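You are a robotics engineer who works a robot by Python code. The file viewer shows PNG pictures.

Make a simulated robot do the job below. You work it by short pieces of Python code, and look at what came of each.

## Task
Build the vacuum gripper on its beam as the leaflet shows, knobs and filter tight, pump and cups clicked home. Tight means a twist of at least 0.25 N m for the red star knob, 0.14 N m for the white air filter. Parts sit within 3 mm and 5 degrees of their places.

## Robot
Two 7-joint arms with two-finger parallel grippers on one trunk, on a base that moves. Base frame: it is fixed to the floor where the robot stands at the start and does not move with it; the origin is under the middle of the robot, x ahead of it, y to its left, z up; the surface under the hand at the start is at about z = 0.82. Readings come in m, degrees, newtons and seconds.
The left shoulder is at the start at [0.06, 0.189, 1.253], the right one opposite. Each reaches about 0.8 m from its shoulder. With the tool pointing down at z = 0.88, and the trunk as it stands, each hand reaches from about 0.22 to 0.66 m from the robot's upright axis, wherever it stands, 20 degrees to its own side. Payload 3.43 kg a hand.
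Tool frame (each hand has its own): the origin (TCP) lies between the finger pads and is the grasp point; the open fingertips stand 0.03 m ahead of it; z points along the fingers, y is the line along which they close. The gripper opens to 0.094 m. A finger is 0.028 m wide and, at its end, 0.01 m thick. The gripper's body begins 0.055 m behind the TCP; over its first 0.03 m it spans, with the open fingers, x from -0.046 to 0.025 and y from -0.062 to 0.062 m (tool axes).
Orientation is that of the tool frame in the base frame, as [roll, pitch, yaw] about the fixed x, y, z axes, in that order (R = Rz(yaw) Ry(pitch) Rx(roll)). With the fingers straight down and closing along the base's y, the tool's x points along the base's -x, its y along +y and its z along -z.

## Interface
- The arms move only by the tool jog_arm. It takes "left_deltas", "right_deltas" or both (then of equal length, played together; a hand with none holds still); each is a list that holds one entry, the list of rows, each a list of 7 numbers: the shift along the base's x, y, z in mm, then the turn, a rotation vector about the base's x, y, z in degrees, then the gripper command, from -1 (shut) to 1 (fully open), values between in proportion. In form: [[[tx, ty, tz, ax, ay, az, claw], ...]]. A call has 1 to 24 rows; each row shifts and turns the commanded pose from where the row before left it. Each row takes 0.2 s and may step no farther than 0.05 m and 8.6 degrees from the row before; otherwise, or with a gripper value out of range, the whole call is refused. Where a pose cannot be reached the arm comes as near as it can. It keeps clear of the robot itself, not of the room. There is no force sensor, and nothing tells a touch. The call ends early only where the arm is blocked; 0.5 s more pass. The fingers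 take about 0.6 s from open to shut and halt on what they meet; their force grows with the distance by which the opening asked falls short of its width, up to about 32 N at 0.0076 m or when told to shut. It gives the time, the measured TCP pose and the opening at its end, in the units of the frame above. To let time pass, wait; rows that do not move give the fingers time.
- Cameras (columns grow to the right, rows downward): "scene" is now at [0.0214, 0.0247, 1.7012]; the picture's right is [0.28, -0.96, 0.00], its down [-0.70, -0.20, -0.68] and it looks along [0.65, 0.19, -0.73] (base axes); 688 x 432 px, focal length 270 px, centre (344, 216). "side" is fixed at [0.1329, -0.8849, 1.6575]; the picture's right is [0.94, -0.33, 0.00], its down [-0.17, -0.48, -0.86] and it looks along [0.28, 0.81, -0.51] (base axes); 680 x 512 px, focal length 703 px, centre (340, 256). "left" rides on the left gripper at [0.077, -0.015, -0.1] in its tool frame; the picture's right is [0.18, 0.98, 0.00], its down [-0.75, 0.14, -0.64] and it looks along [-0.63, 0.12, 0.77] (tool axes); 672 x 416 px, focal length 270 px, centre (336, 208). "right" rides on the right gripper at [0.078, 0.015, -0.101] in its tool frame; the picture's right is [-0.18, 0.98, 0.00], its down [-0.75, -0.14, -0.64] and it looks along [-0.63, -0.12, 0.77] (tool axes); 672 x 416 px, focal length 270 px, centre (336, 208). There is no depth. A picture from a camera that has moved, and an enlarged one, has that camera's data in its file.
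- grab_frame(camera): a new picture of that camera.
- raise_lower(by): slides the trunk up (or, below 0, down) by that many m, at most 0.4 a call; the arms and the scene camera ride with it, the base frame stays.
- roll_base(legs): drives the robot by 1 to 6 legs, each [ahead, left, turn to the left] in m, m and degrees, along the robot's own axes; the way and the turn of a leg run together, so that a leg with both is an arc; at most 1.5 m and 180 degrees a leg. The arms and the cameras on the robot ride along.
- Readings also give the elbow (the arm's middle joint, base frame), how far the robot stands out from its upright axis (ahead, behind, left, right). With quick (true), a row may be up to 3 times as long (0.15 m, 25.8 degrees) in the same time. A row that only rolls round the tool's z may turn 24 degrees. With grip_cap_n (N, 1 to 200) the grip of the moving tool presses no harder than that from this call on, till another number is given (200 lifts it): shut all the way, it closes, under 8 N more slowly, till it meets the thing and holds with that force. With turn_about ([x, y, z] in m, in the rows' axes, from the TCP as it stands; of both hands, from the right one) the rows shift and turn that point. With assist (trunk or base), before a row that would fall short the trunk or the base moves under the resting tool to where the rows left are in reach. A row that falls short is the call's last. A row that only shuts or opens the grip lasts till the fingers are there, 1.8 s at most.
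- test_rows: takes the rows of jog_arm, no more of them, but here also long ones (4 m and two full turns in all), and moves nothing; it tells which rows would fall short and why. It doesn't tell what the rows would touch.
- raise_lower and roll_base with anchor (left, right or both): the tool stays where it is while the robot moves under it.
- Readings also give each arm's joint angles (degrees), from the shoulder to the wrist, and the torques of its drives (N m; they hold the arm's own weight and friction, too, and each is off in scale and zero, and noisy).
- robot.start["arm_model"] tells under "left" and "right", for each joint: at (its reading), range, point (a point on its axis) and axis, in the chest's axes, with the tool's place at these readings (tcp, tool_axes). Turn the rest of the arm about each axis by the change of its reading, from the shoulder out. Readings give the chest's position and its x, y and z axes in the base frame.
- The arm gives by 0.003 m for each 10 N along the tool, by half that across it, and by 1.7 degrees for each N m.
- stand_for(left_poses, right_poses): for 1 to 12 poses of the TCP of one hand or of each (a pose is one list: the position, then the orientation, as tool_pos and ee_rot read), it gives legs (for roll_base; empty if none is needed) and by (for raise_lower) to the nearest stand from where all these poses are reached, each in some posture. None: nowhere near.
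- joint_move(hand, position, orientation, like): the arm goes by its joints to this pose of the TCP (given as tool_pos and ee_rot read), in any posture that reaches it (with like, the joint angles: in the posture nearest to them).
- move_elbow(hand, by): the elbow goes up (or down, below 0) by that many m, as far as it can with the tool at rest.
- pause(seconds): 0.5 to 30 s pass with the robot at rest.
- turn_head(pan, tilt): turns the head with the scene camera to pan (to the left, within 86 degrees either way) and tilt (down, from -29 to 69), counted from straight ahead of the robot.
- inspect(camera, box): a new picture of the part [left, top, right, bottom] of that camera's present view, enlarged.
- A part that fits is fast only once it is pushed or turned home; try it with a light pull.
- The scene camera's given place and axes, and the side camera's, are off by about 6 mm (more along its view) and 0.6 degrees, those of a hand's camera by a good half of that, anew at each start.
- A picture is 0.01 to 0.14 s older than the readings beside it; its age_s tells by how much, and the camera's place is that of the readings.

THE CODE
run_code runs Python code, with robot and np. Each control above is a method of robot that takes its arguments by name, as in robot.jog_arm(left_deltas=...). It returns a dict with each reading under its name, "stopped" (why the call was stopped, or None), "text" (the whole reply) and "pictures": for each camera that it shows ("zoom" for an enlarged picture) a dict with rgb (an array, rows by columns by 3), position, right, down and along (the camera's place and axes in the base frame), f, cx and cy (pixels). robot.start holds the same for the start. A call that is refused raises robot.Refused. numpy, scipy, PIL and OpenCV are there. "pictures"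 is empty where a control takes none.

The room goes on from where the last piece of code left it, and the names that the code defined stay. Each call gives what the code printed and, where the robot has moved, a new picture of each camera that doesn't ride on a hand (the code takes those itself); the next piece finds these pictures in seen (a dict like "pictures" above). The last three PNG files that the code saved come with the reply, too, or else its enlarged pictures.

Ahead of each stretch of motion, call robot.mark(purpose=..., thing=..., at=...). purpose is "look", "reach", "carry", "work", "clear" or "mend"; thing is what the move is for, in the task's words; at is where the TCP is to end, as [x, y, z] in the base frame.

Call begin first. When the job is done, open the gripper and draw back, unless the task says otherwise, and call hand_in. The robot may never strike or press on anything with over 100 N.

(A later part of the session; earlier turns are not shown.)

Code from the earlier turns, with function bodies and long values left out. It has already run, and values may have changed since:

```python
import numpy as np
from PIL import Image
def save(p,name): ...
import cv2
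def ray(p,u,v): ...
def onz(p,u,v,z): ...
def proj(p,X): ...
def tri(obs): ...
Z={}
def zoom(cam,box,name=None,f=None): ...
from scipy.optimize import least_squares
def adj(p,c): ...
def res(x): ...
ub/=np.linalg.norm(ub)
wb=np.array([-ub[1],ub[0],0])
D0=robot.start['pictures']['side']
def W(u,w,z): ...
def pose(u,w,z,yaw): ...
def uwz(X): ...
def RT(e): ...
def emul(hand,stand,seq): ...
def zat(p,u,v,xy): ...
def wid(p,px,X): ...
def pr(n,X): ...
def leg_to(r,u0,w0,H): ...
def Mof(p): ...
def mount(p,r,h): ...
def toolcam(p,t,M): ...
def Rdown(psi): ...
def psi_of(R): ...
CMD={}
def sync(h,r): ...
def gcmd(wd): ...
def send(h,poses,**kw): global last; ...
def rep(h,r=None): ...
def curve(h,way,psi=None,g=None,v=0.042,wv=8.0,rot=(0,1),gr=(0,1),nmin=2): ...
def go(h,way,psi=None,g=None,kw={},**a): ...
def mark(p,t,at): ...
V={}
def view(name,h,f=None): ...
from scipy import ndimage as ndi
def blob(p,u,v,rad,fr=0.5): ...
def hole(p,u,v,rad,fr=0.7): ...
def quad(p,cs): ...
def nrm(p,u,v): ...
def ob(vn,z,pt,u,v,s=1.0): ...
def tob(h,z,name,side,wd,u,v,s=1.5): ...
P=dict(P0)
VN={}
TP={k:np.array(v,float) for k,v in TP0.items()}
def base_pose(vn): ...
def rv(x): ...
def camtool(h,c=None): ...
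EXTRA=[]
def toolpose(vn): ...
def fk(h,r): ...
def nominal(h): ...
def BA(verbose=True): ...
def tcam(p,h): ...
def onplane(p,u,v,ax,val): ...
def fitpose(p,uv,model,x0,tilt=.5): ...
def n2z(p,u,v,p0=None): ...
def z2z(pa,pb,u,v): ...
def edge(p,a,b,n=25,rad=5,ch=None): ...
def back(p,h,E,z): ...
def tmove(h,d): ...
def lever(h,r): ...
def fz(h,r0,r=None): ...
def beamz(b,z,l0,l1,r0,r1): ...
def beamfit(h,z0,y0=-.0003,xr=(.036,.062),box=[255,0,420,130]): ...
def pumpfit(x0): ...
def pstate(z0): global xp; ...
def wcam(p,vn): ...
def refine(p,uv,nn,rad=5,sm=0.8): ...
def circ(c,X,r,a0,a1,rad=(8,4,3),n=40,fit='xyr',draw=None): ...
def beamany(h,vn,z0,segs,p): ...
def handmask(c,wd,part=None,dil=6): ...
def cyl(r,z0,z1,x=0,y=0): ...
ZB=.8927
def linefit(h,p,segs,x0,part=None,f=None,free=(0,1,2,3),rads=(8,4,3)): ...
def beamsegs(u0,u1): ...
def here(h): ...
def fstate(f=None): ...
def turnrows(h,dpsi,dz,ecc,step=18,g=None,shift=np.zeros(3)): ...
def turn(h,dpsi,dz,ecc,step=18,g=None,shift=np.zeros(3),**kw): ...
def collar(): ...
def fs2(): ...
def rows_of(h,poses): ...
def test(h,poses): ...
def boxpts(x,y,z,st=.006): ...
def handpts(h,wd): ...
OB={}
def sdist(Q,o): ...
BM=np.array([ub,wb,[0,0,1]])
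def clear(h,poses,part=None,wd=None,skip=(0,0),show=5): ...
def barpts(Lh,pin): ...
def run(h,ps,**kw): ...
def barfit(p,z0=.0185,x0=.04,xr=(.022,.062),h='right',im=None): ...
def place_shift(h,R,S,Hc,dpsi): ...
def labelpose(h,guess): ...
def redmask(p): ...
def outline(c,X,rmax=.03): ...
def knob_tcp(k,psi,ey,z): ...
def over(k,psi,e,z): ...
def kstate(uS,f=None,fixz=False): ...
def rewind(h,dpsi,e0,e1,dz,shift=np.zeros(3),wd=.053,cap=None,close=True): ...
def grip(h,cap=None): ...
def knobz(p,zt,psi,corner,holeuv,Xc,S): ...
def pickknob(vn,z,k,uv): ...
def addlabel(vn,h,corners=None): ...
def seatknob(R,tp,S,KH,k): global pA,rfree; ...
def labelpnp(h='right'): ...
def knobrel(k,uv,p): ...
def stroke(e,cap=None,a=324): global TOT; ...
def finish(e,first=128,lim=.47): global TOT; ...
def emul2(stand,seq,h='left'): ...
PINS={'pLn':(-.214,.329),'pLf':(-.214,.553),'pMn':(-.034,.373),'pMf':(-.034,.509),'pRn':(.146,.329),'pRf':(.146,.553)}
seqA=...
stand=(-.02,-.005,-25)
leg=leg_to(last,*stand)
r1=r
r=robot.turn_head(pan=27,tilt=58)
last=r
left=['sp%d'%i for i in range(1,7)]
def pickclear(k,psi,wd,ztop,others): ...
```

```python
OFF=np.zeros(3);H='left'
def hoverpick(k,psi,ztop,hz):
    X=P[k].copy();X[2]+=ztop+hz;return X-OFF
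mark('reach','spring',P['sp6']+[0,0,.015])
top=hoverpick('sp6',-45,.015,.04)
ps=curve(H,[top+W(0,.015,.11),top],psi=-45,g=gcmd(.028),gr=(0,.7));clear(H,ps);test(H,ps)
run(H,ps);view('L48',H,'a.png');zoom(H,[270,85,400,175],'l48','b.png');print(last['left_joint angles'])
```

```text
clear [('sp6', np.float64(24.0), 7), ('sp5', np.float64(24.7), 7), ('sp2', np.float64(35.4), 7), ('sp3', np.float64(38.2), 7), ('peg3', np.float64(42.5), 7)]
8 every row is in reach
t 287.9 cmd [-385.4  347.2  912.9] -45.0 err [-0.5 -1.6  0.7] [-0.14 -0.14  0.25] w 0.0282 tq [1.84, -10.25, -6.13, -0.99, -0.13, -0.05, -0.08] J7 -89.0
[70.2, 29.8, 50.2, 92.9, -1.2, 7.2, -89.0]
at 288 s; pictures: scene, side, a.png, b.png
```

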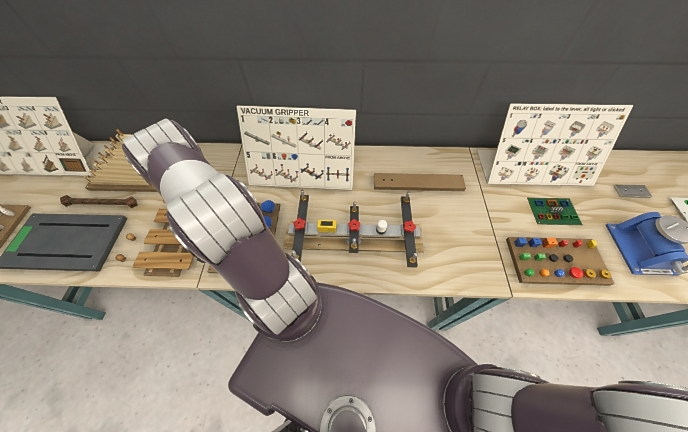

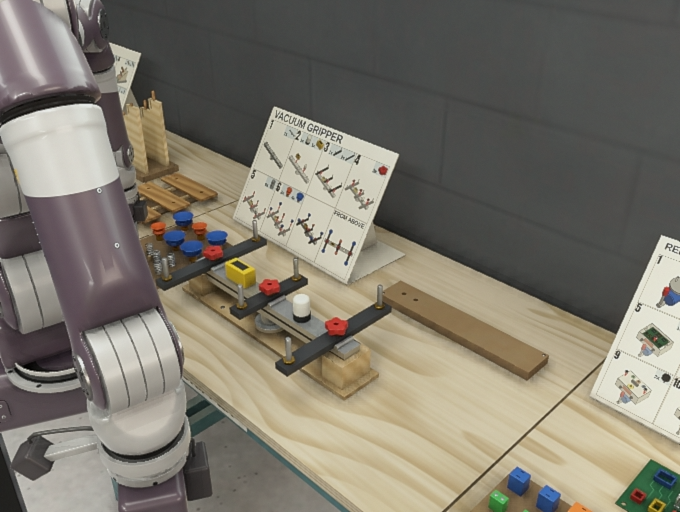

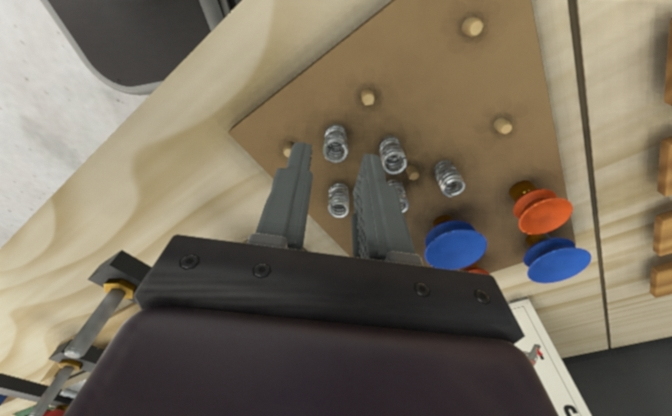

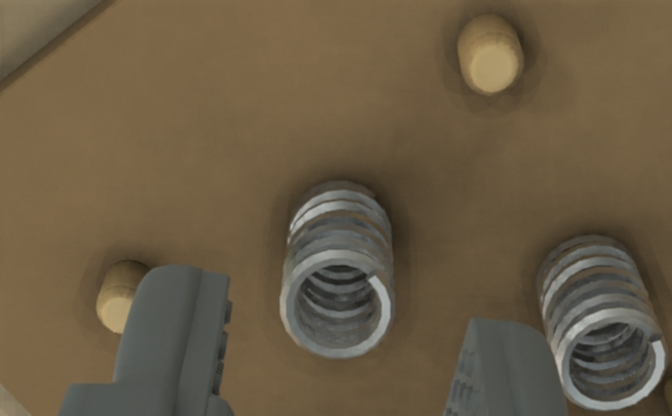

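```python
def greymask(p):
    g=ndi.gaussian_filter(p['rgb'].astype(float),(.8,.8,0));return (g[...,2]>0.80*g[...,0])
def support(pts,n=72):
    a=np.arange(n)*2*np.pi/n;D=np.c_[np.cos(a),np.sin(a)];return (pts@D.T).max(0),a
def springfit(p,X,h='left',f=None,free=(0,1),wd=None):
    """X: tool-frame x,y,z of the top; model: cylinder R, length L"""
    c=tcam(p,h);x=np.r_[X,.0085,.0288];a=np.arange(0,6.283,.1)
    def model(x): return proj(c,np.array([[x[0]+x[3]*np.cos(t),x[1]+x[3]*np.sin(t),z] for t in a for z in(x[2],x[2]+x[4])]))
    roi=np.zeros(p['rgb'].shape[:2],np.uint8);cv2.fillConvexPoly(roi,cv2.convexHull(model(x+[0,0,-.003,.005,.006]).astype(np.int32)),1)
    m=ndi.binary_opening(greymask(p)&(roi>0),iterations=1);lab,n=ndi.label(ndi.binary_closing(m,iterations=2));m=lab==np.argmax(np.bincount(lab.ravel())[1:])+1
    hs,_=support(np.argwhere(m)[:,::-1]+.5);free=list(free)
    def res(y): xx=x.copy();xx[free]=y;return support(model(xx))[0]-hs-.5
    s=least_squares(res,x[free],loss='soft_l1',x_scale=.001);x[free]=s.x
    if f:
        im=p['rgb'].copy();cv2.polylines(im,[cv2.convexHull(model(x).astype(np.int32))],True,(255,0,255),1);cv2.polylines(im,[cv2.convexHull(np.argwhere(m)[:,::-1].astype(np.int32))],True,(0,255,0),1);Image.fromarray(im).save(f)
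    return x,round(float(np.std(s.fun)),2)
w=zoom(H,[310,120,490,232],'l48w','b.png')
ob('L48','l48','sp6',336,304,3);ob('L48','l48','sp5',611,366,3)
for k,u,v in[('cupB3',455.5,249.5),('cupO2',545,216),('cupB4',558,265),('sp4',453,186),('sp2',338,207.5)]: ob('L48',V['L48']['pic'],k,u,v,1.0)
BA(False);tp,R=toolpose('L48');pr('tp',tp);S=R.T@(P['sp6']-tp);print(S*1000)
zt=tp[2]-.859
print(springfit(Z['l48'],[S[0],S[1],zt],f='a.png'));print(springfit(Z['l48'],[S[0],S[1],zt],free=(0,1,3,4)))
```

```text
tp [-385.5  346.2  913.8]
[-1.0137  0.5037 56.0172]
(array([-0.0026,  0.0009,  0.0548,  0.0085,  0.0288]), 3.15)
(array([-0.0013,  0.0007,  0.0548,  0.0081,  0.0246]), 1.39)
at 288 s; pictures: b.png, a.png
```

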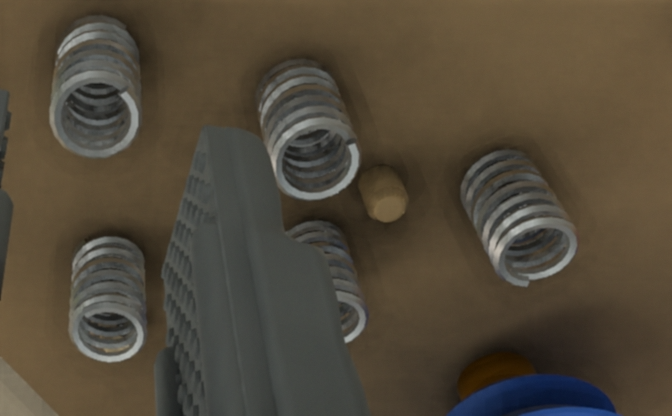

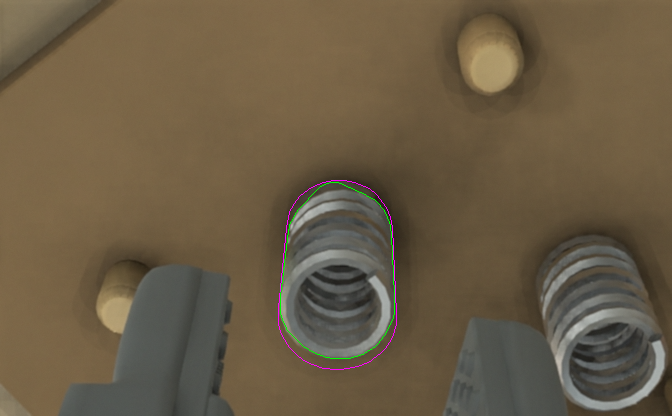

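```python
def descend_grip(S,R,zt,cap,v=.016,ey=0):
    d=R@S-R@[0,ey,zt];tgt=CMD[H]['p']+d
    go(H,[tgt+[0,0,min(.03,-d[2]*.6)],tgt],v=v);return tgt
tgt=descend_grip(np.array([-.0011,.0006,S[2]]),R,.015,15)
zoom(H,[284,115,396,215],'l49a','a.png')
grip(H,15);zoom(H,[284,115,396,215],'l49b','b.png')
```

```text
t 289.1 cmd [-385.   348.3  871.9] -45.0 err [ 0.5 -1.2  1.6] [-0.21 -0.07  0.25] w 0.0282 tq [1.59, -10.86, -5.69, -0.58, -0.15, -0.06, -0.08] J7 -87.7
t 290.4 cmd [-385.   348.3  871.9] -45.0 err [ 0.6 -1.3  1.3] [-0.21 -0.21  0.25] w 0.0158 tq [1.9, -10.5, -5.85, -1.11, -0.22, 0.03, -0.02] J7 -88.0
at 290 s; pictures: scene, side, a.png, b.png
```

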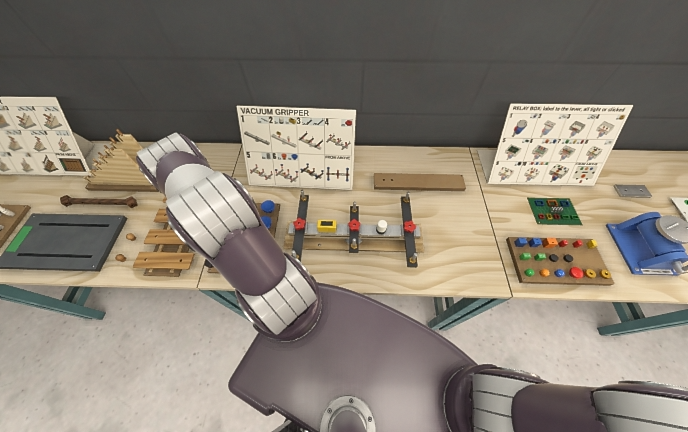

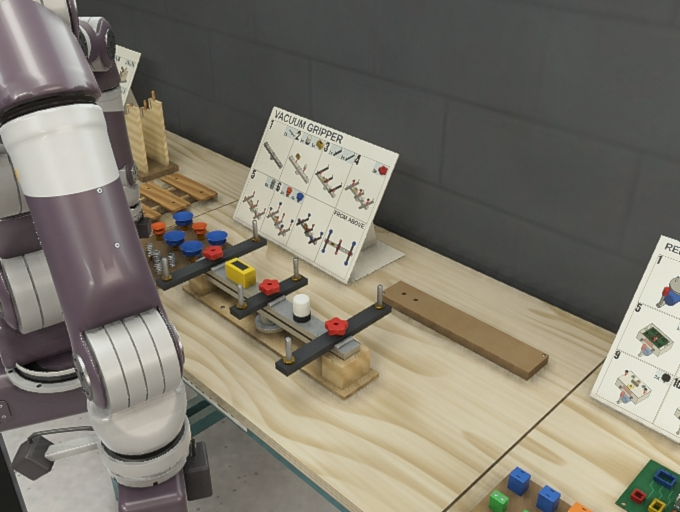

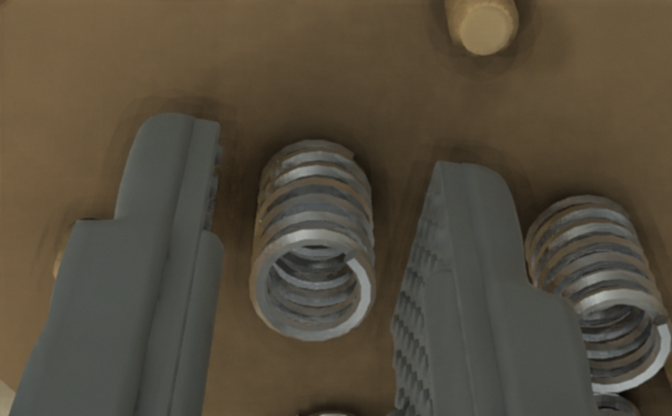

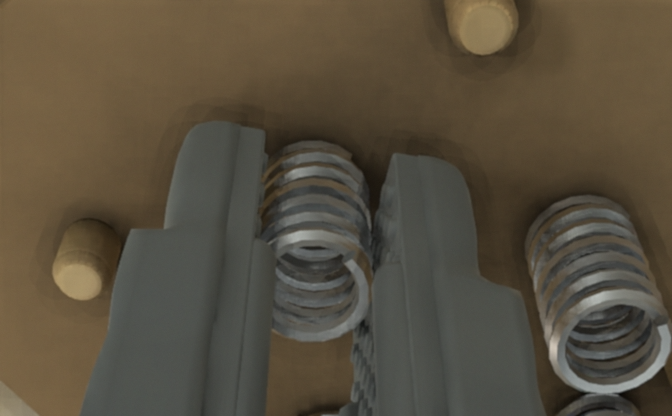

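```python
c=tcam(Z['l49b'],H);print(onplane(c,313,286,2,.015)*1000,onplane(c,311,341,2,.015)*1000,onplane(c,318,141,2,.0425)*1000)
OB.pop('sp6');SPP=boxpts((-.0085,.0085),(-.0085,.0085),(.015,.044),.004);OFF=W(0,-.0012,.001)
def carry(thing,pin,part,wd,zh,psi=None,zmid=1.035,zend=None,up=.10):
    p0=CMD[H]['p'].copy();a=uwz(p0);b=uwz(P[pin]);top=W(b[0],b[1],zh)-OFF
    mark('carry',thing,W(b[0],b[1],zend))
    m1=a*.72+b*.28;m2=a*.2+b*.8
    if b[0]>-.1: m1[1]=max(m1[1],.42);m2[1]=max(m2[1],.385)
    way=[p0+[0,0,up],W(m1[0],m1[1],zmid),W(m2[0],m2[1],zmid+.008),top] if b[0]>-.1 else [p0+[0,0,up+.03],W(m2[0],m2[1],zmid+.008),top]
    ps=curve(H,way,psi=psi,rot=(.2,.95),v=.045);bb=clear(H,ps,part,wd,skip=(1,0),show=4);tr=robot.test_rows(left_deltas=[rows_of(H,ps)])['text'];print(len(ps),tr)
    if min(v[0] for v in bb.values())>.003 and 'every' in tr: run(H,ps);return True
    return False
if carry('spring','pRf',SPP,.016,1.028,zend=.954):
    view('L50',H,'a.png');zoom(H,[284,100,396,200],'l50','b.png');zoom('side',[340,235,420,315],'d50','c.png')
```

```text
[ 0.7822  0.2824 15.    ] [-8.1383  1.614  15.    ] [ 7.2446 -0.5447 42.5   ]
clear [('tray2', np.float64(7.4), 1), ('peg3', np.float64(13.4), 1), ('sp5', np.float64(14.3), 1), ('peg4', np.float64(18.5), 1)]
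20 every row is in reach
t 295.4 cmd [ 146.   555.7 1027. ] -45.0 err [0.3 1.6 2. ] [-0.21 -0.07  0.35] w 0.0157 tq [1.68, -14.72, -8.94, -4.56, -0.03, 0.03, -0.12] J7 -8.8
at 295 s; pictures: scene, side, a.png, b.png, c.png
```

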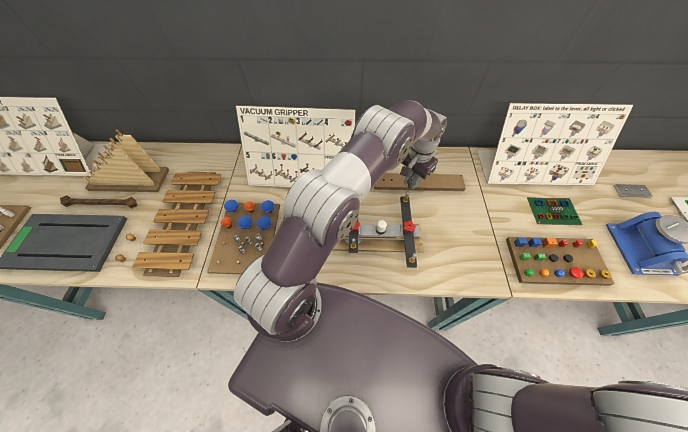

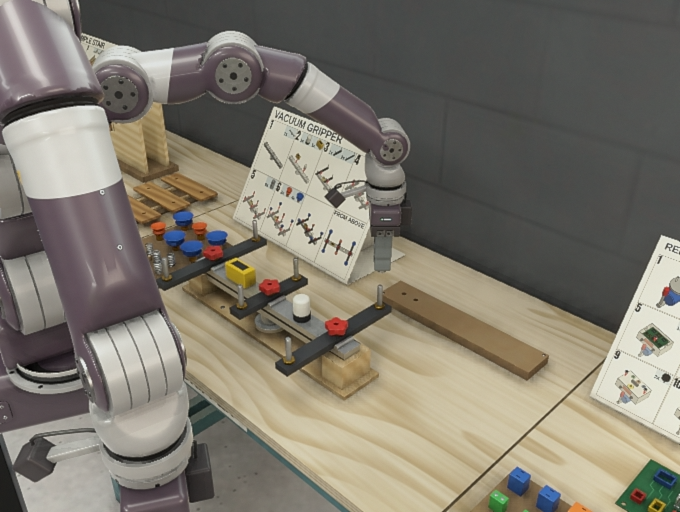

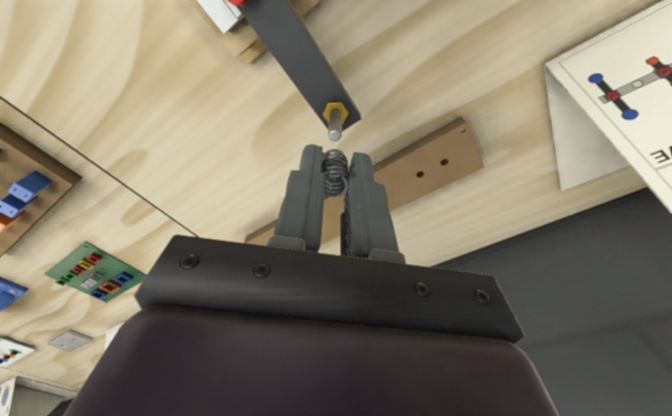

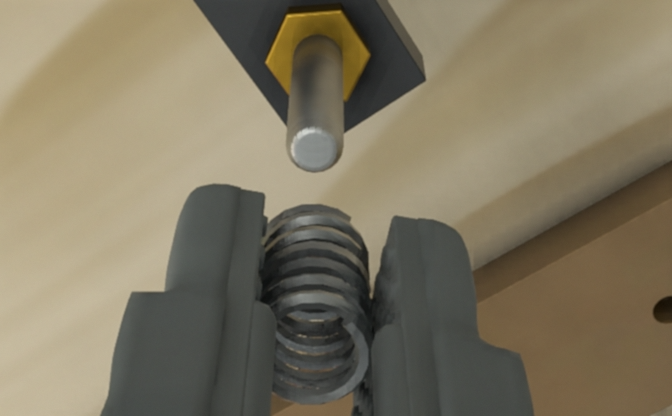

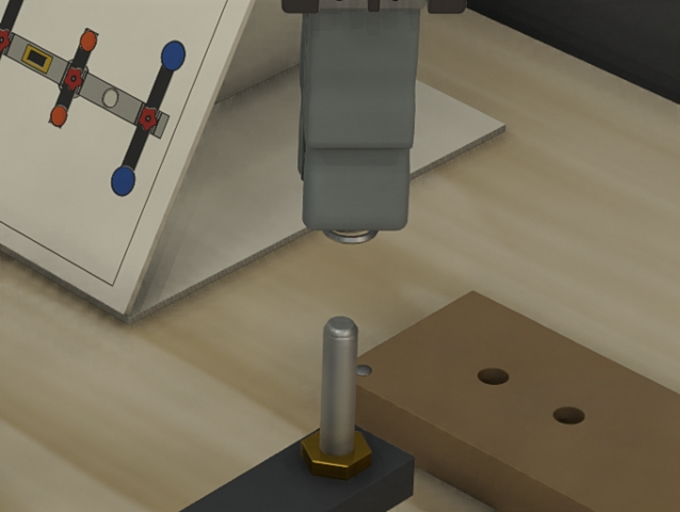

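```python
ob('L50','l50','pRf',313.5,149.5,1.0);ob('D0','d50','pRf',340.5,323.5,1.2)
BA(False);tp,R=toolpose('L50');pr('tp',tp);print(uwz(R[:,2]),uwz(VN['L50'][:3])*1000);pr('pin',P['pRf'])
S=R.T@(P['pRf']-tp);print('pin in tool',S*1000)
cD=wcam(Z['d50'],'D0')
print('spring bottom',proj(cD,tp+R@[0,0,.042]),'finger',proj(cD,[tp+R@[s*.014,-.0183,.028] for s in(-1,1)]),proj(cD,[tp+R@[s*.014,-.022,.002] for s in(-1,1)]))
print('px per mm x',proj(cD,tp+R@[0.001,0,.042])-proj(cD,tp+R@[0,0,.042]))
```

```text
tp [ 146.   556.  1028.9]
[ 0.0004 -0.0036 -1.    ] [-0.4729 -0.7427 -0.341 ]
pin [145.9 555.  954. ]
pin in tool [ 0.573  -0.4548 74.8919]
spring bottom [346.4924 225.0519] finger [[402.3444 216.8534]
 [301.1822 216.7227]] [[407.0173 142.8628]
 [304.505  142.7214]]
px per mm x [-3.5478 -0.0045]
at 295 s; pictures: none, as the robot has not moved
```

```python
c=tcam(Z['l50'],H);dz=R.T@[0,0,-1.]
def pin2(c,top,nut,L,dz):
    s=least_squares(lambda x:np.r_[proj(c,x)-top,proj(c,x+dz*L)-nut],[0,0,.074],x_scale=.001);return s.x,np.round(s.fun,1)
for L in(.042,.043,.044): print(L,pin2(c,(313.5,149.5),(318.5,58.5),L,dz))
print('nut top z',zat(cD,337,448,P['pRf']),'pin top',zat(cD,340.5,323.5,P['pRf']))
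print('nut corners',np.linalg.norm(onplane(c,266,62,2,.1175)-onplane(c,371,55,2,.1175))*1000, wid(cD,71,P['pRf'])*1000)
print('bar end',np.linalg.norm(onplane(c,426,81,2,.122)-onplane(c,290,128,2,.122))*1000)
for s in[((200,5),(280,117)),((381,8),(422,76))]:
    E=back(Z['l50'],H,edge(Z['l50'],*s,rad=3),.122);print(E.mean(0),np.polyfit(E[:,0],E[:,1],1))
print(V['L50']['pic']['position'],last['left_tool_pos'],uwz(fk('left',last)[0]),uwz(base_pose('L50')[0]),last['chest position'])
```

```text
0.042 (array([ 0.001 , -0.0004,  0.0739]), array([ 0.8,  0. , -0.9, -0. ]))
0.043 (array([-0.001 , -0.0001,  0.0782]), array([ 0.8,  0. , -0.9, -0. ]))
0.044 (array([-0.0029,  0.0002,  0.0825]), array([ 0.8,  0. , -0.9, -0. ]))
nut top z 0.9110068573337751 pin top 0.9541129818493929
nut corners 21.126218083503467 20.263522107775813
bar end 30.192801666041024
[-0.0051 -0.0156  0.122 ] [-0.9961 -0.0207]
[0.0052 0.0164 0.122 ] [-1.0031  0.0216]
[0.488  0.119  1.1302] [0.5659, 0.1085, 1.029] [0.1468 0.5552 1.0284] [0.1465 0.5567 1.0292] [-0.0097, 0.0149, 1.2507]
at 295 s; pictures: none, as the robot has not moved
```

```python
t6,R6=toolpose('R6');c6=wcam(Z['d6'],'D0')
for s in(-1,1): print('R6',s,np.round(proj(c6,[t6+R6@[x*.0135,s*(.02595+.0143),.002] for x in(-1,1)]),1).tolist())
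print('left marks')
c=tcam(Z['l50'],H)
for n in('tipn','step'): print(n,np.round(proj(c,[[TP[n][0],s*(.0157/2+TP[n][1]),TP[n][2]] for s in(-1,1)]),1).tolist())
c=tcam(Z['l49a'],H)
for n in('tipn','step'): print(n,np.round(proj(c,[[TP[n][0],s*(.0282/2+TP[n][1]),TP[n][2]] for s in(-1,1)]),1).tolist())
print(TP)
Image.fromarray(cv2.resize(Z['d50']['rgb'][100:360,250:460],None,fx=2,fy=2,interpolation=cv2.INTER_CUBIC)).save('a.png')
zoom('scene',[385,160,445,220],'s50','b.png')
```

```text
R6 -1 [[290.2, 5.9], [369.7, 2.5]]
R6 1 [[339.8, 134.2], [423.5, 130.5]]
left marks
tipn [[267.8, 194.2], [390.9, 215.3]]
step [[131.9, 291.5], [518.7, 353.5]]
tipn [[221.0, 123.7], [436.2, 160.7]]
step [[75.6, 220.0], [570.3, 299.4]]
{'tipn': array([0.0137, 0.0005, 0.0301]), 'tipf': array([-0.0137,  0.0005,  0.0301]), 'step': array([0.0137, 0.0145, 0.0016]), 'scr1': array([ 0.0242,  0.0217, -0.0629]), 'scr2': array([ 0.0243,  0.0394, -0.063 ])}
at 295 s; pictures: a.png, b.png
```

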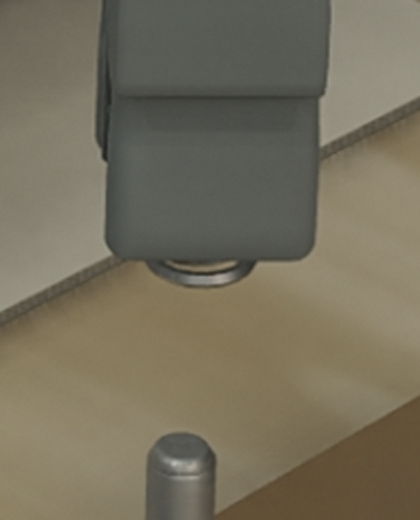

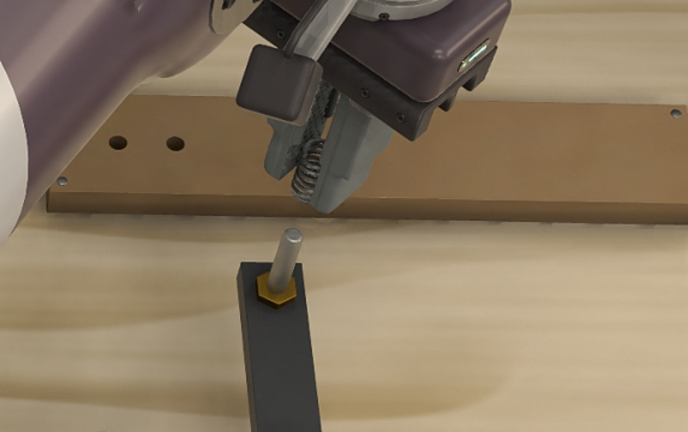

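```python
S=np.array([.0015,-.00055,.0727]);d=R@S-R@[0,0,.043];dzA=-d[2];d[2]=0;pA=CMD[H]['p']+d
go(H,[pA-[0,0,.01],pA-[0,0,dzA-.002]],v=.012);rfree=last
view('L51',H);zoom(H,[284,100,396,200],'l51','b.png');zoom('side',[340,235,420,315],'d51','c.png')
```

```text
t 296.6 cmd [145.3 554.2 999.3] -45.0 err [-0.2  1.1  0.2] [-0.21 -0.07  0.35] w 0.0157 tq [1.35, -15.46, -8.76, -4.34, -0.04, 0.02, -0.07] J7 -8.8
at 297 s; pictures: scene, side, b.png, c.png
```

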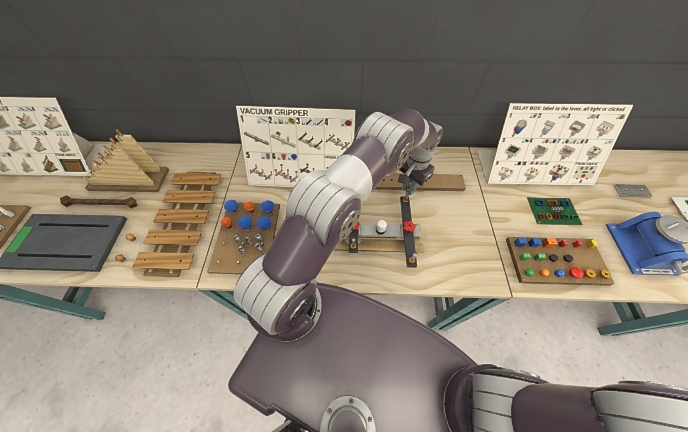

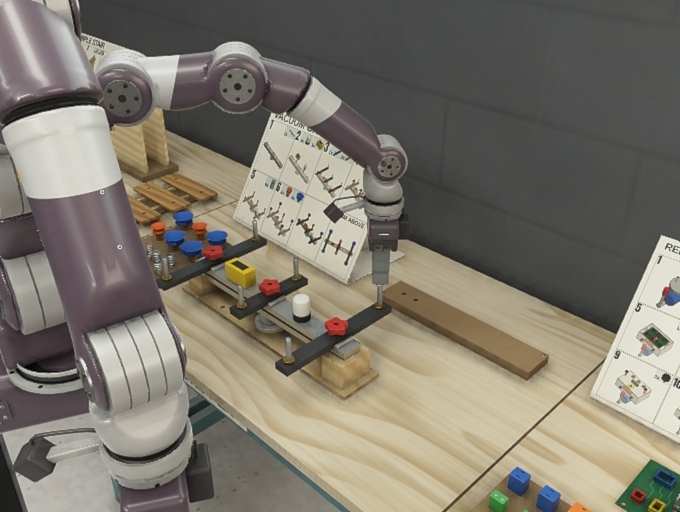

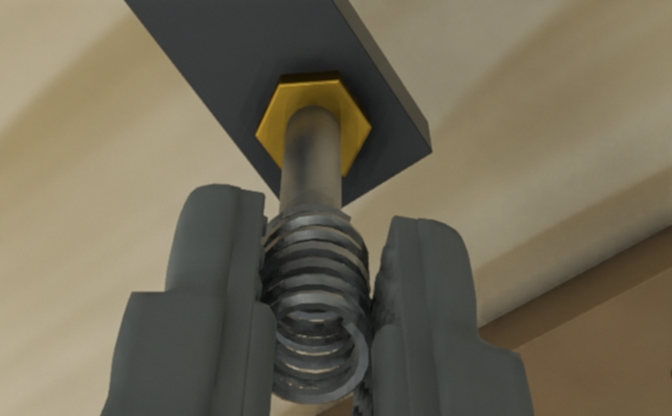

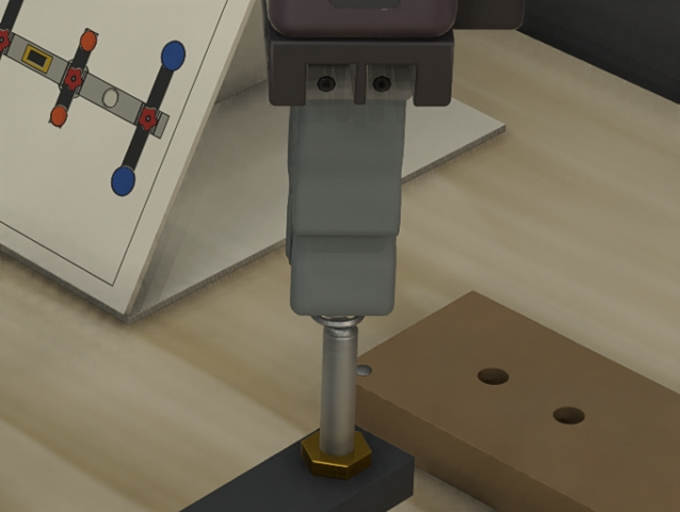

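```python
pB=tmove(H,[-.6,-.2,0])
go(H,[pB-[0,0,.006],pB-[0,0,.044]],v=.009);print(fz(H,rfree))
zoom(H,[284,100,396,200],'l52','b.png');zoom('side',[340,235,420,315],'d52','c.png')
```

```text
t 298.3 cmd [145.9 554.4 955.3] -45.0 err [ 0.7 -0.  -0.6] [-0.21 -0.07  0.35] w 0.0157 tq [1.18, -15.49, -8.76, -4.09, -0.05, -0.02, -0.07] J7 -8.7
[-0.1  0.   1.1]
at 298 s; pictures: scene, side, b.png, c.png
```

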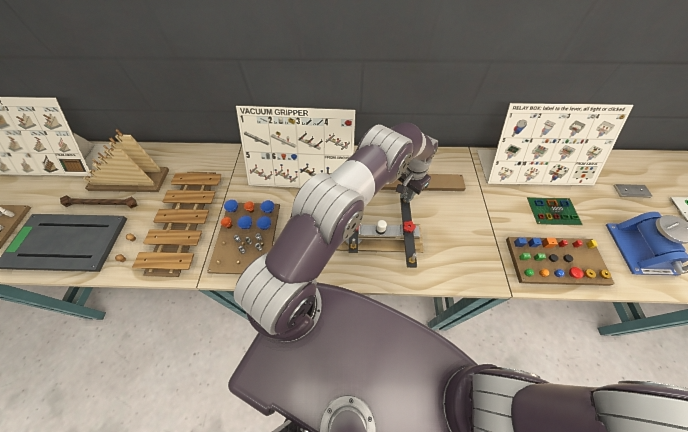

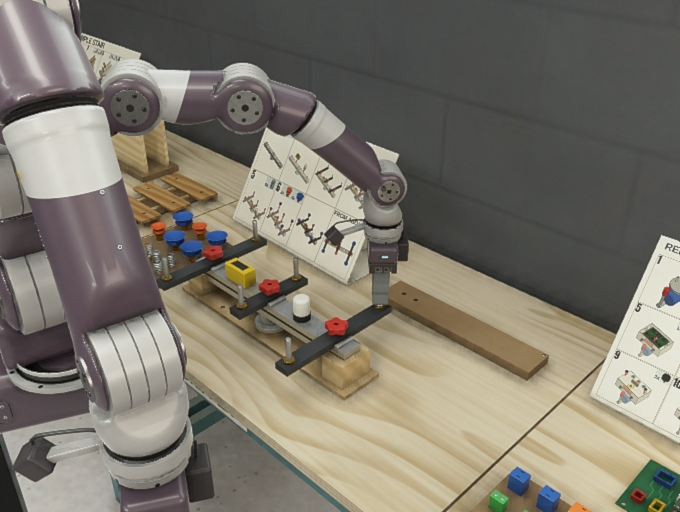

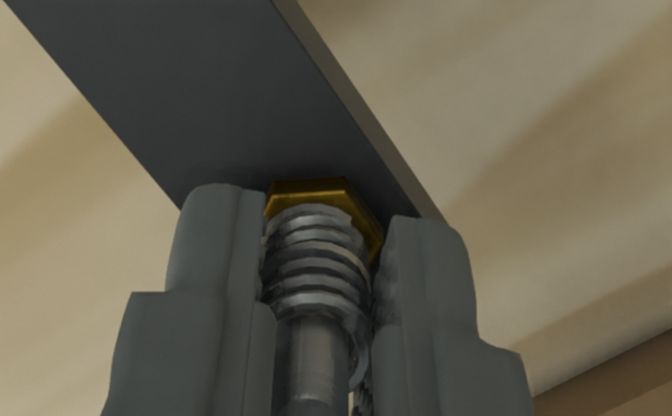

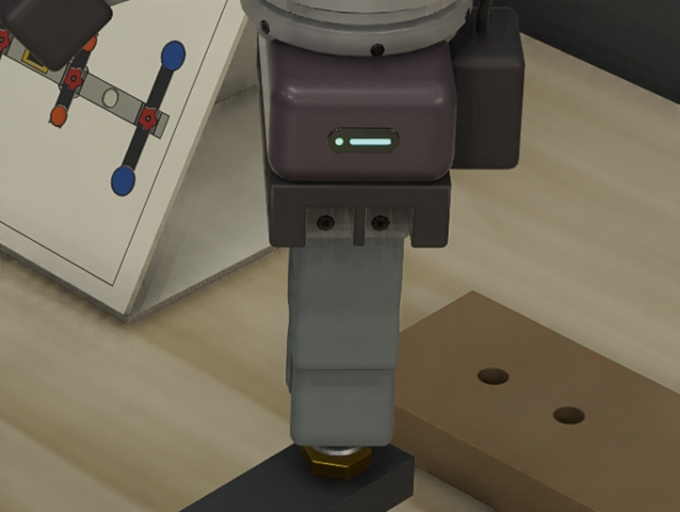

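```python
def leave_to(thing0,thing,k,psi,ztop,hz,wd0,wd1,zmid=1.03,up=.085,cap=None):
    c=CMD[H];p0=c['p'].copy();a=uwz(p0);b=uwz(P[k]);top=hoverpick(k,psi,ztop,hz)
    m1=a*.75+b*.25;m2=a*.15+b*.85
    if a[0]>-.1: m1[1]=max(m1[1],.385);m2[1]=max(m2[1],.40)
    g0=c['g'];c['g']=gcmd(wd0)
    way=[p0+[0,0,up],W(m1[0],m1[1],zmid),W(m2[0],m2[1],zmid-.015),top] if a[0]>-.1 else [p0+[0,0,up],W(m2[0],m2[1],zmid-.01),top]
    ps=curve(H,way,psi=psi,g=gcmd(wd1),rot=(.2,.9),gr=(.35,.7),v=.045);bb=clear(H,ps,show=4);tr=robot.test_rows(left_deltas=[rows_of(H,ps)])['text'];print(len(ps),tr);c['g']=g0
    if min(v[0] for v in bb.values())>.002 and 'every' in tr:
        mark('clear',thing0,p0+[0,0,.05]);send(H,[(p0.copy(),c['psi'],gcmd(wd0))])
        mark('reach',thing,P[k]+[0,0,ztop]);run(H,ps);return True
    return False
def springtop(p,S,f=None):
    c=tcam(p,H);x=np.array(S,float);a=np.arange(0,6.283,.1)
    def model(x,R_=.0082,z0=0,z1=.018): return proj(c,np.array([[x[0]+R_*np.cos(t),x[1]+R_*np.sin(t),x[2]+z] for t in a for z in(z0,z1)]))
    roi=np.zeros(p['rgb'].shape[:2],np.uint8);cv2.fillConvexPoly(roi,cv2.convexHull(model(x,.0125,-.002,.018).astype(np.int32)),1)
    m=ndi.binary_opening(greymask(p)&(roi>0)&~handmask(c,last[H+'_width'],None,3),iterations=1);lab,n=ndi.label(ndi.binary_closing(m,iterations=2));m=lab==np.argmax(np.bincount(lab.ravel())[1:])+1
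    hs,an=support(np.argwhere(m)[:,::-1]+.5);use=np.sin(an)>-.05
    s=least_squares(lambda y:(support(model(np.r_[y,x[2]]))[0]-hs-.5)[use],x[:2],loss='soft_l1',x_scale=.001);x[:2]=s.x
    if f:
        im=p['rgb'].copy();cv2.polylines(im,[cv2.convexHull(model(x).astype(np.int32))],True,(255,0,255),1);Image.fromarray(im).save(f)
    return x,round(float(np.std(s.fun)),2)
def look_spring(vn,k):
    view(vn,H,'a.png');p=zoom(H,[284,110,396,190],vn+'z');tp,R=toolpose(vn);S=R.T@(P[k]-tp);x,e=springtop(p,S,'b.png');print('expected',S*1000,'seen',x*1000,e);return x,R,S
if leave_to('spring','spring','sp5',-45,.015,.04,.028,.028):
    x,R,S=look_spring('L53','sp5');zoom('side',[340,235,420,315],None,'c.png')
```

```text
clear [('pRf', np.float64(6.3), 0), ('barR', np.float64(20.8), 0), ('sp5', np.float64(24.3), 20), ('sp3', np.float64(26.8), 20)]
21 every row is in reach
t 304.0 cmd [-413.1  378.8  912.1] -45.0 err [ 0.3 -1.9  1.6] [-0.21  0.07  0.35] w 0.0276 tq [1.49, -11.26, -6.55, -1.62, -0.03, -0.03, -0.07] J7 -88.6
expected [-0.1839  0.9953 55.2397] seen [ 0.0219  0.5256 55.2397] 0.5
at 304 s; pictures: scene, side, a.png, b.png, c.png
```

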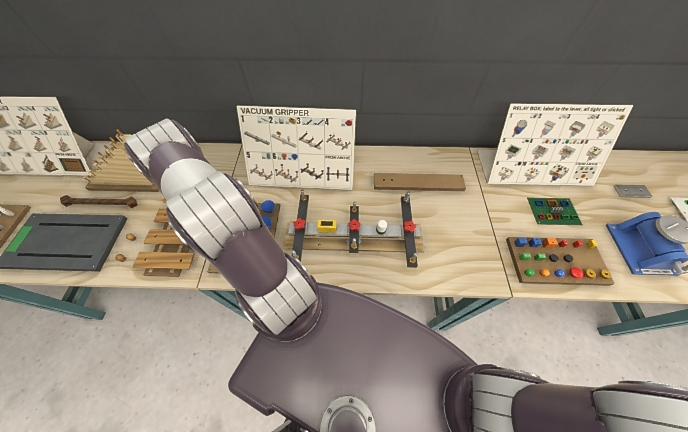

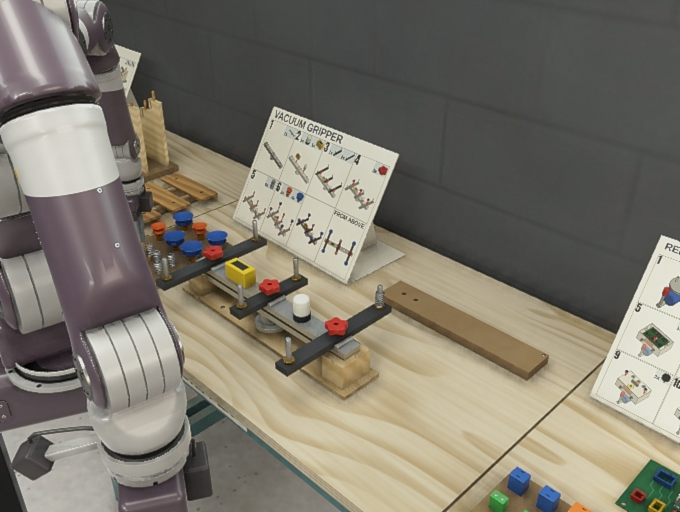

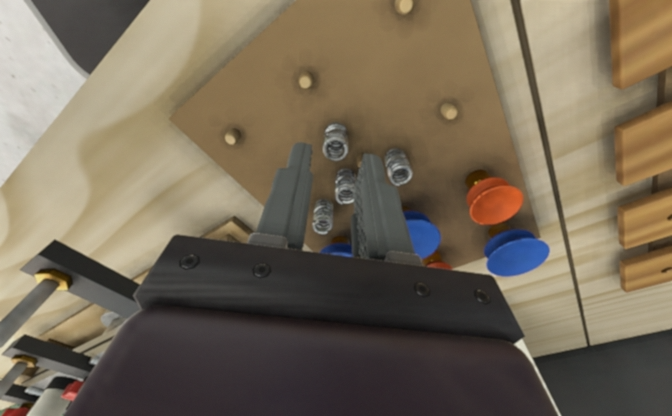

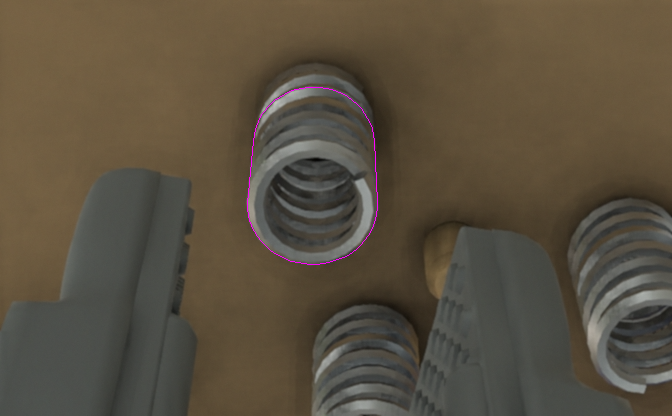

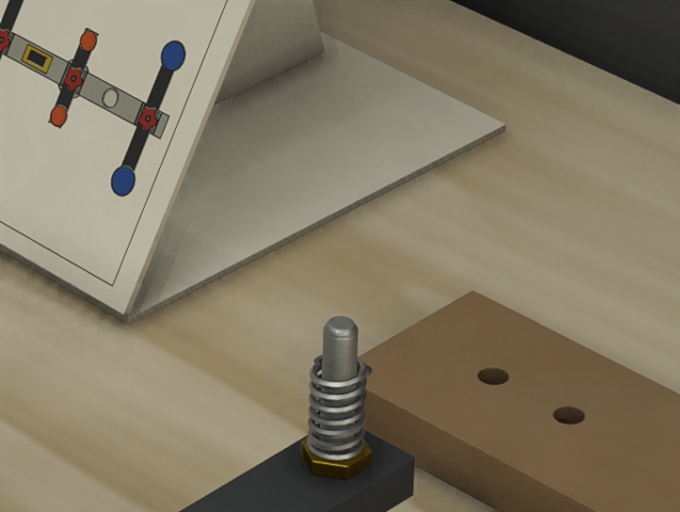

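```python
def pick_spring(k,x,R):
    descend_grip(x,R,.015,15);grip(H);OB.pop(k);w_=last[H+'_width'];assert .0148<w_<.0168,w_
def pintop(p,S,f=None):
    """far half of the pin's rounded top, R 5 mm about 1.5 mm under the tip"""
    c=tcam(p,H);im=p['rgb'].copy();az=np.degrees(np.arctan2(*(S-c['position'])[[1,0]]))
    X,r_,e=circ(c,S+[0,0,.0016],.0049,az-88,az+88,(14,6,3),fit='xy',draw=im)
    if f: Image.fromarray(im).save(f)
    return X-[0,0,.0016],round(e,3)
def sidebox(X,s=40):
    uv=proj(wcam(D0,'D0'),X);return [max(0,uv[0]-s),uv[1]-s,uv[0]+s,uv[1]+s]
def look_pin(vn,pin):
    view(vn,H,'a.png');p=zoom(H,[284,100,396,200],vn+'z');tp,R=toolpose(vn);S=R.T@(P[pin]-tp);x,e=pintop(p,S,'b.png');print('expected',S*1000,'seen',x*1000,e,'tilt',uwz(R[:,2]))
    zoom('side',sidebox(P[pin]+[0,0,.02]),vn+'d','c.png');return x,R,S
print(pintop(Z['l50'],np.array([.0005,-.0005,.0749])))
pick_spring('sp5',x,R)
OFF=W(0,0,.001)
if carry('spring','pRn',SPP,.016,1.028,zend=.954): x,R,S=look_pin('L54','pRn')
```

```text
(array([ 0.0004, -0.0002,  0.0749]), 0.016)
t 305.2 cmd [-413.5  379.   871.9] -45.0 err [0.3 0.1 1.4] [-0.21  0.07  0.45] w 0.0276 tq [1.51, -11.93, -6.18, -1.19, -0.08, -0.04, -0.07] J7 -88.1
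t 306.6 cmd [-413.5  379.   871.9] -45.0 err [1.5 0.2 1.1] [-0.    0.14  0.05] w 0.0158 tq [1.04, -10.27, -6.14, -1.55, -0.08, 0.14, -0.12] J7 -89.1
clear [('tray2', np.float64(6.7), 1), ('peg1', np.float64(10.6), 1), ('sp3', np.float64(11.3), 1), ('table', np.float64(19.1), 1)]
21 every row is in reach
t 311.8 cmd [ 147.3  331.  1027. ] -45.0 err [1.3 0.2 0.4] [-0.   -0.    0.05] w 0.0157 tq [1.39, -10.31, -7.57, -3.17, -0.13, 0.1, -0.08] J7 12.1
expected [ 1.3394 -0.0826 72.8384] seen [ 1.434  -0.2335 72.8384] 0.132 tilt [ 0.0002 -0.     -1.    ]
at 312 s; pictures: scene, side, a.png, b.png, c.png
```

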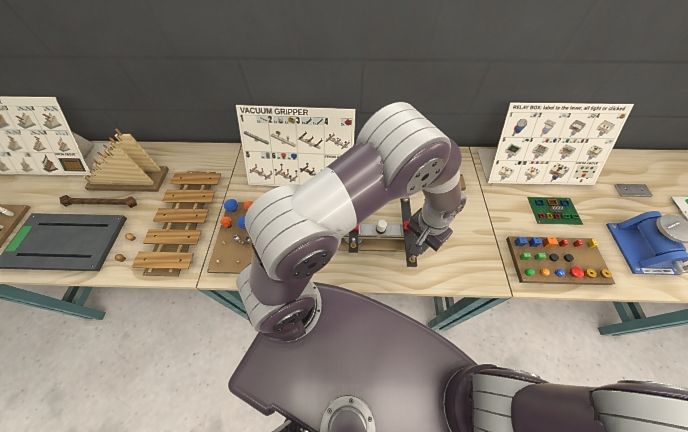

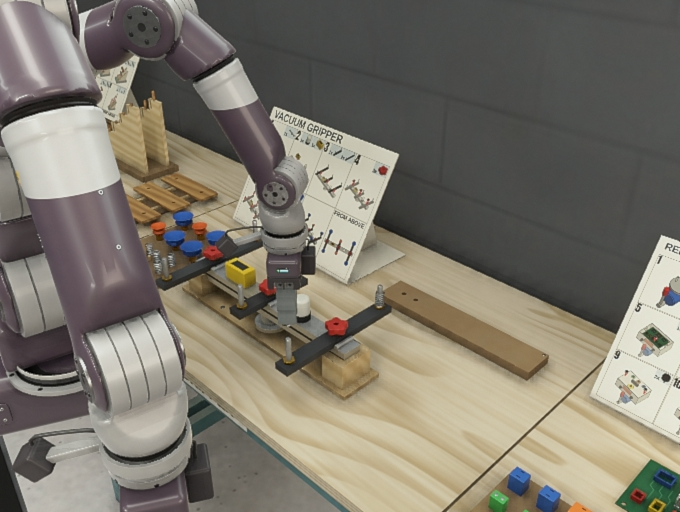

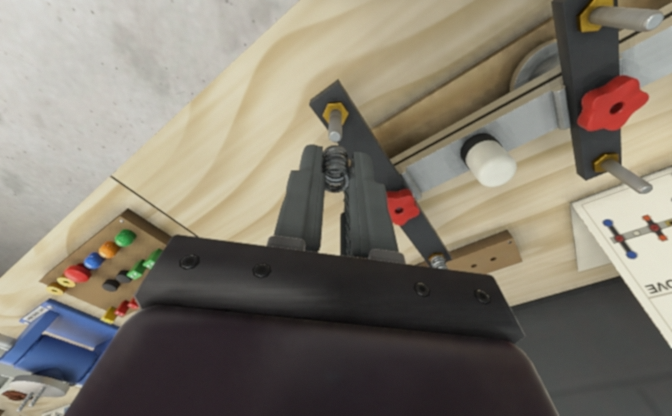

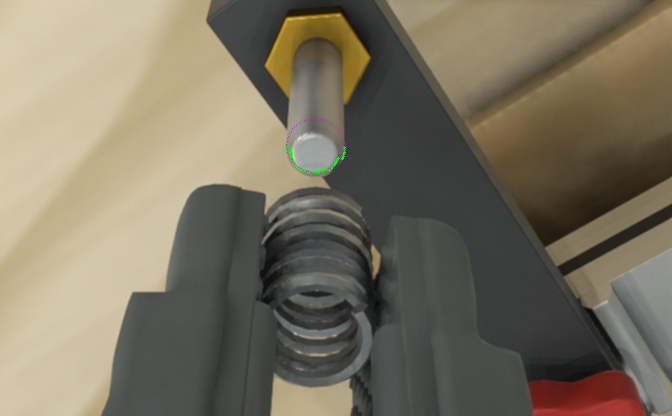

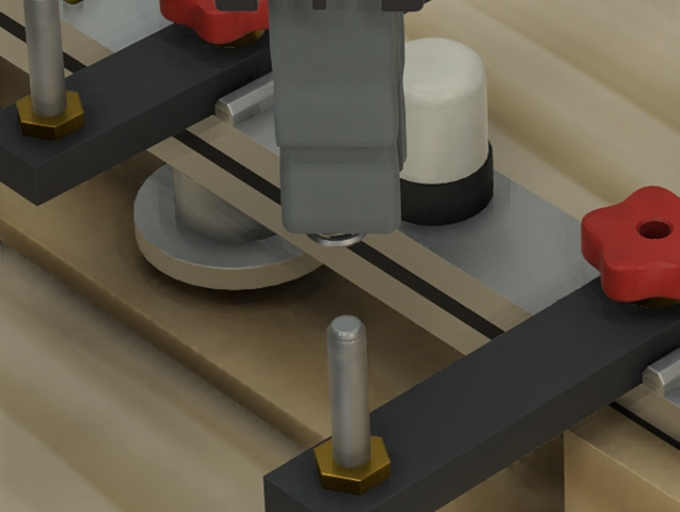

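```python
def sp_inhand(p,vbot,vtop,u=316):
    c=tcam(p,H);b=onplane(c,u,vbot,2,.042)[0]-.0082;t=onplane(c,u-2,vtop,2,.015)[0]+.0082;return b,t
print('first',np.array(sp_inhand(Z['l50'],205,404))*1000,'now',np.array(sp_inhand(Z['L54z'],187,386))*1000)
tp,R=toolpose('L54');c=tcam(Z['L54z'],H);cD=wcam(Z['L54d'],'D0')
for z in(.0728,.0738): print(onplane(c,315,152,2,z)*1000)
def sidecheck(cD,pin,S,R,pinuv,pts):
    t=P[pin]-R@S;o=np.array(pinuv)-proj(cD,P[pin]);return np.round(proj(cD,t+np.array(pts)@R.T)+o,1).tolist()
for z in(.0728,.0738):
    S=onplane(c,315,152,2,z);print(sidecheck(cD,'pRn',S,R,(346.5,323),[[0,-.0223,.0016],[0,0,.042],[.002,0,.042]]))
```

```text
first [-0.9686  0.0553] now [1.8292 3.0377]
[ 1.097  -0.2614 72.8   ]
[ 0.6369 -0.191  73.8   ]
[[334.6, 144.1], [346.5, 224.5], [338.6, 224.5]]
[[332.5, 140.8], [344.5, 221.4], [336.6, 221.4]]
at 312 s; pictures: none, as the robot has not moved
```

```python
def shift_in_hand(p0,p1,box=(275,300,365,400)):
    a=cv2.cvtColor(p0['rgb'],cv2.COLOR_RGB2GRAY);b=cv2.cvtColor(p1['rgb'],cv2.COLOR_RGB2GRAY);x0,y0,x1,y1=box
    m=cv2.matchTemplate(b[y0-40:min(416,y1+40),x0-15:x1+15],a[y0:y1,x0:x1],cv2.TM_CCOEFF_NORMED);j,i=np.unravel_index(m.argmax(),m.shape);return i-15,j-40,round(float(m.max()),2)
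def put_spring(vn,pin,S,R,ex):
    global rfree
    d=R@S-R@[ex,0,.043];dz=-d[2];d[2]=0;pA=CMD[H]['p']+d;r0=last
    go(H,[pA-[0,0,.008],pA-[0,0,dz+.007]],v=.011);p=zoom(H,[284,100,396,200],None,'a.png');sh=shift_in_hand(Z[vn+'z'],p);print('shift',sh,fz(H,r0))
    if abs(sh[1])>8 or abs(sh[0])>5: return False
    go(H,[pA-[0,0,dz+.0425]],v=.013);print(fz(H,r0));zoom(H,[284,100,396,200],None,'b.png');zoom('side',sidebox(P[pin]+[0,0,-.01]),None,'c.png');return True
put_spring('L54','pRn',np.array([.0014,-.0003,.0722]),R,.0025)
```

```text
t 313.1 cmd [148.3 331.5 990.8] -45.0 err [0.2 0.  0.9] [0.07 0.07 0.05] w 0.0157 tq [0.8, -10.77, -7.31, -2.61, 0.22, 0.02, -0.15] J7 12.4
shift (np.int64(0), np.int64(0), 0.98) [-1.2  0.9  3.9]
t 314.2 cmd [148.3 331.5 955.3] -45.0 err [ 0.7 -0.2  0.5] [-0.    0.14  0.05] w 0.0157 tq [1.44, -11.57, -7.38, -2.15, -0.02, -0.04, -0.09] J7 12.1
[-3.4  0.7  8. ]
at 314 s; pictures: scene, side, a.png, b.png, c.png
```

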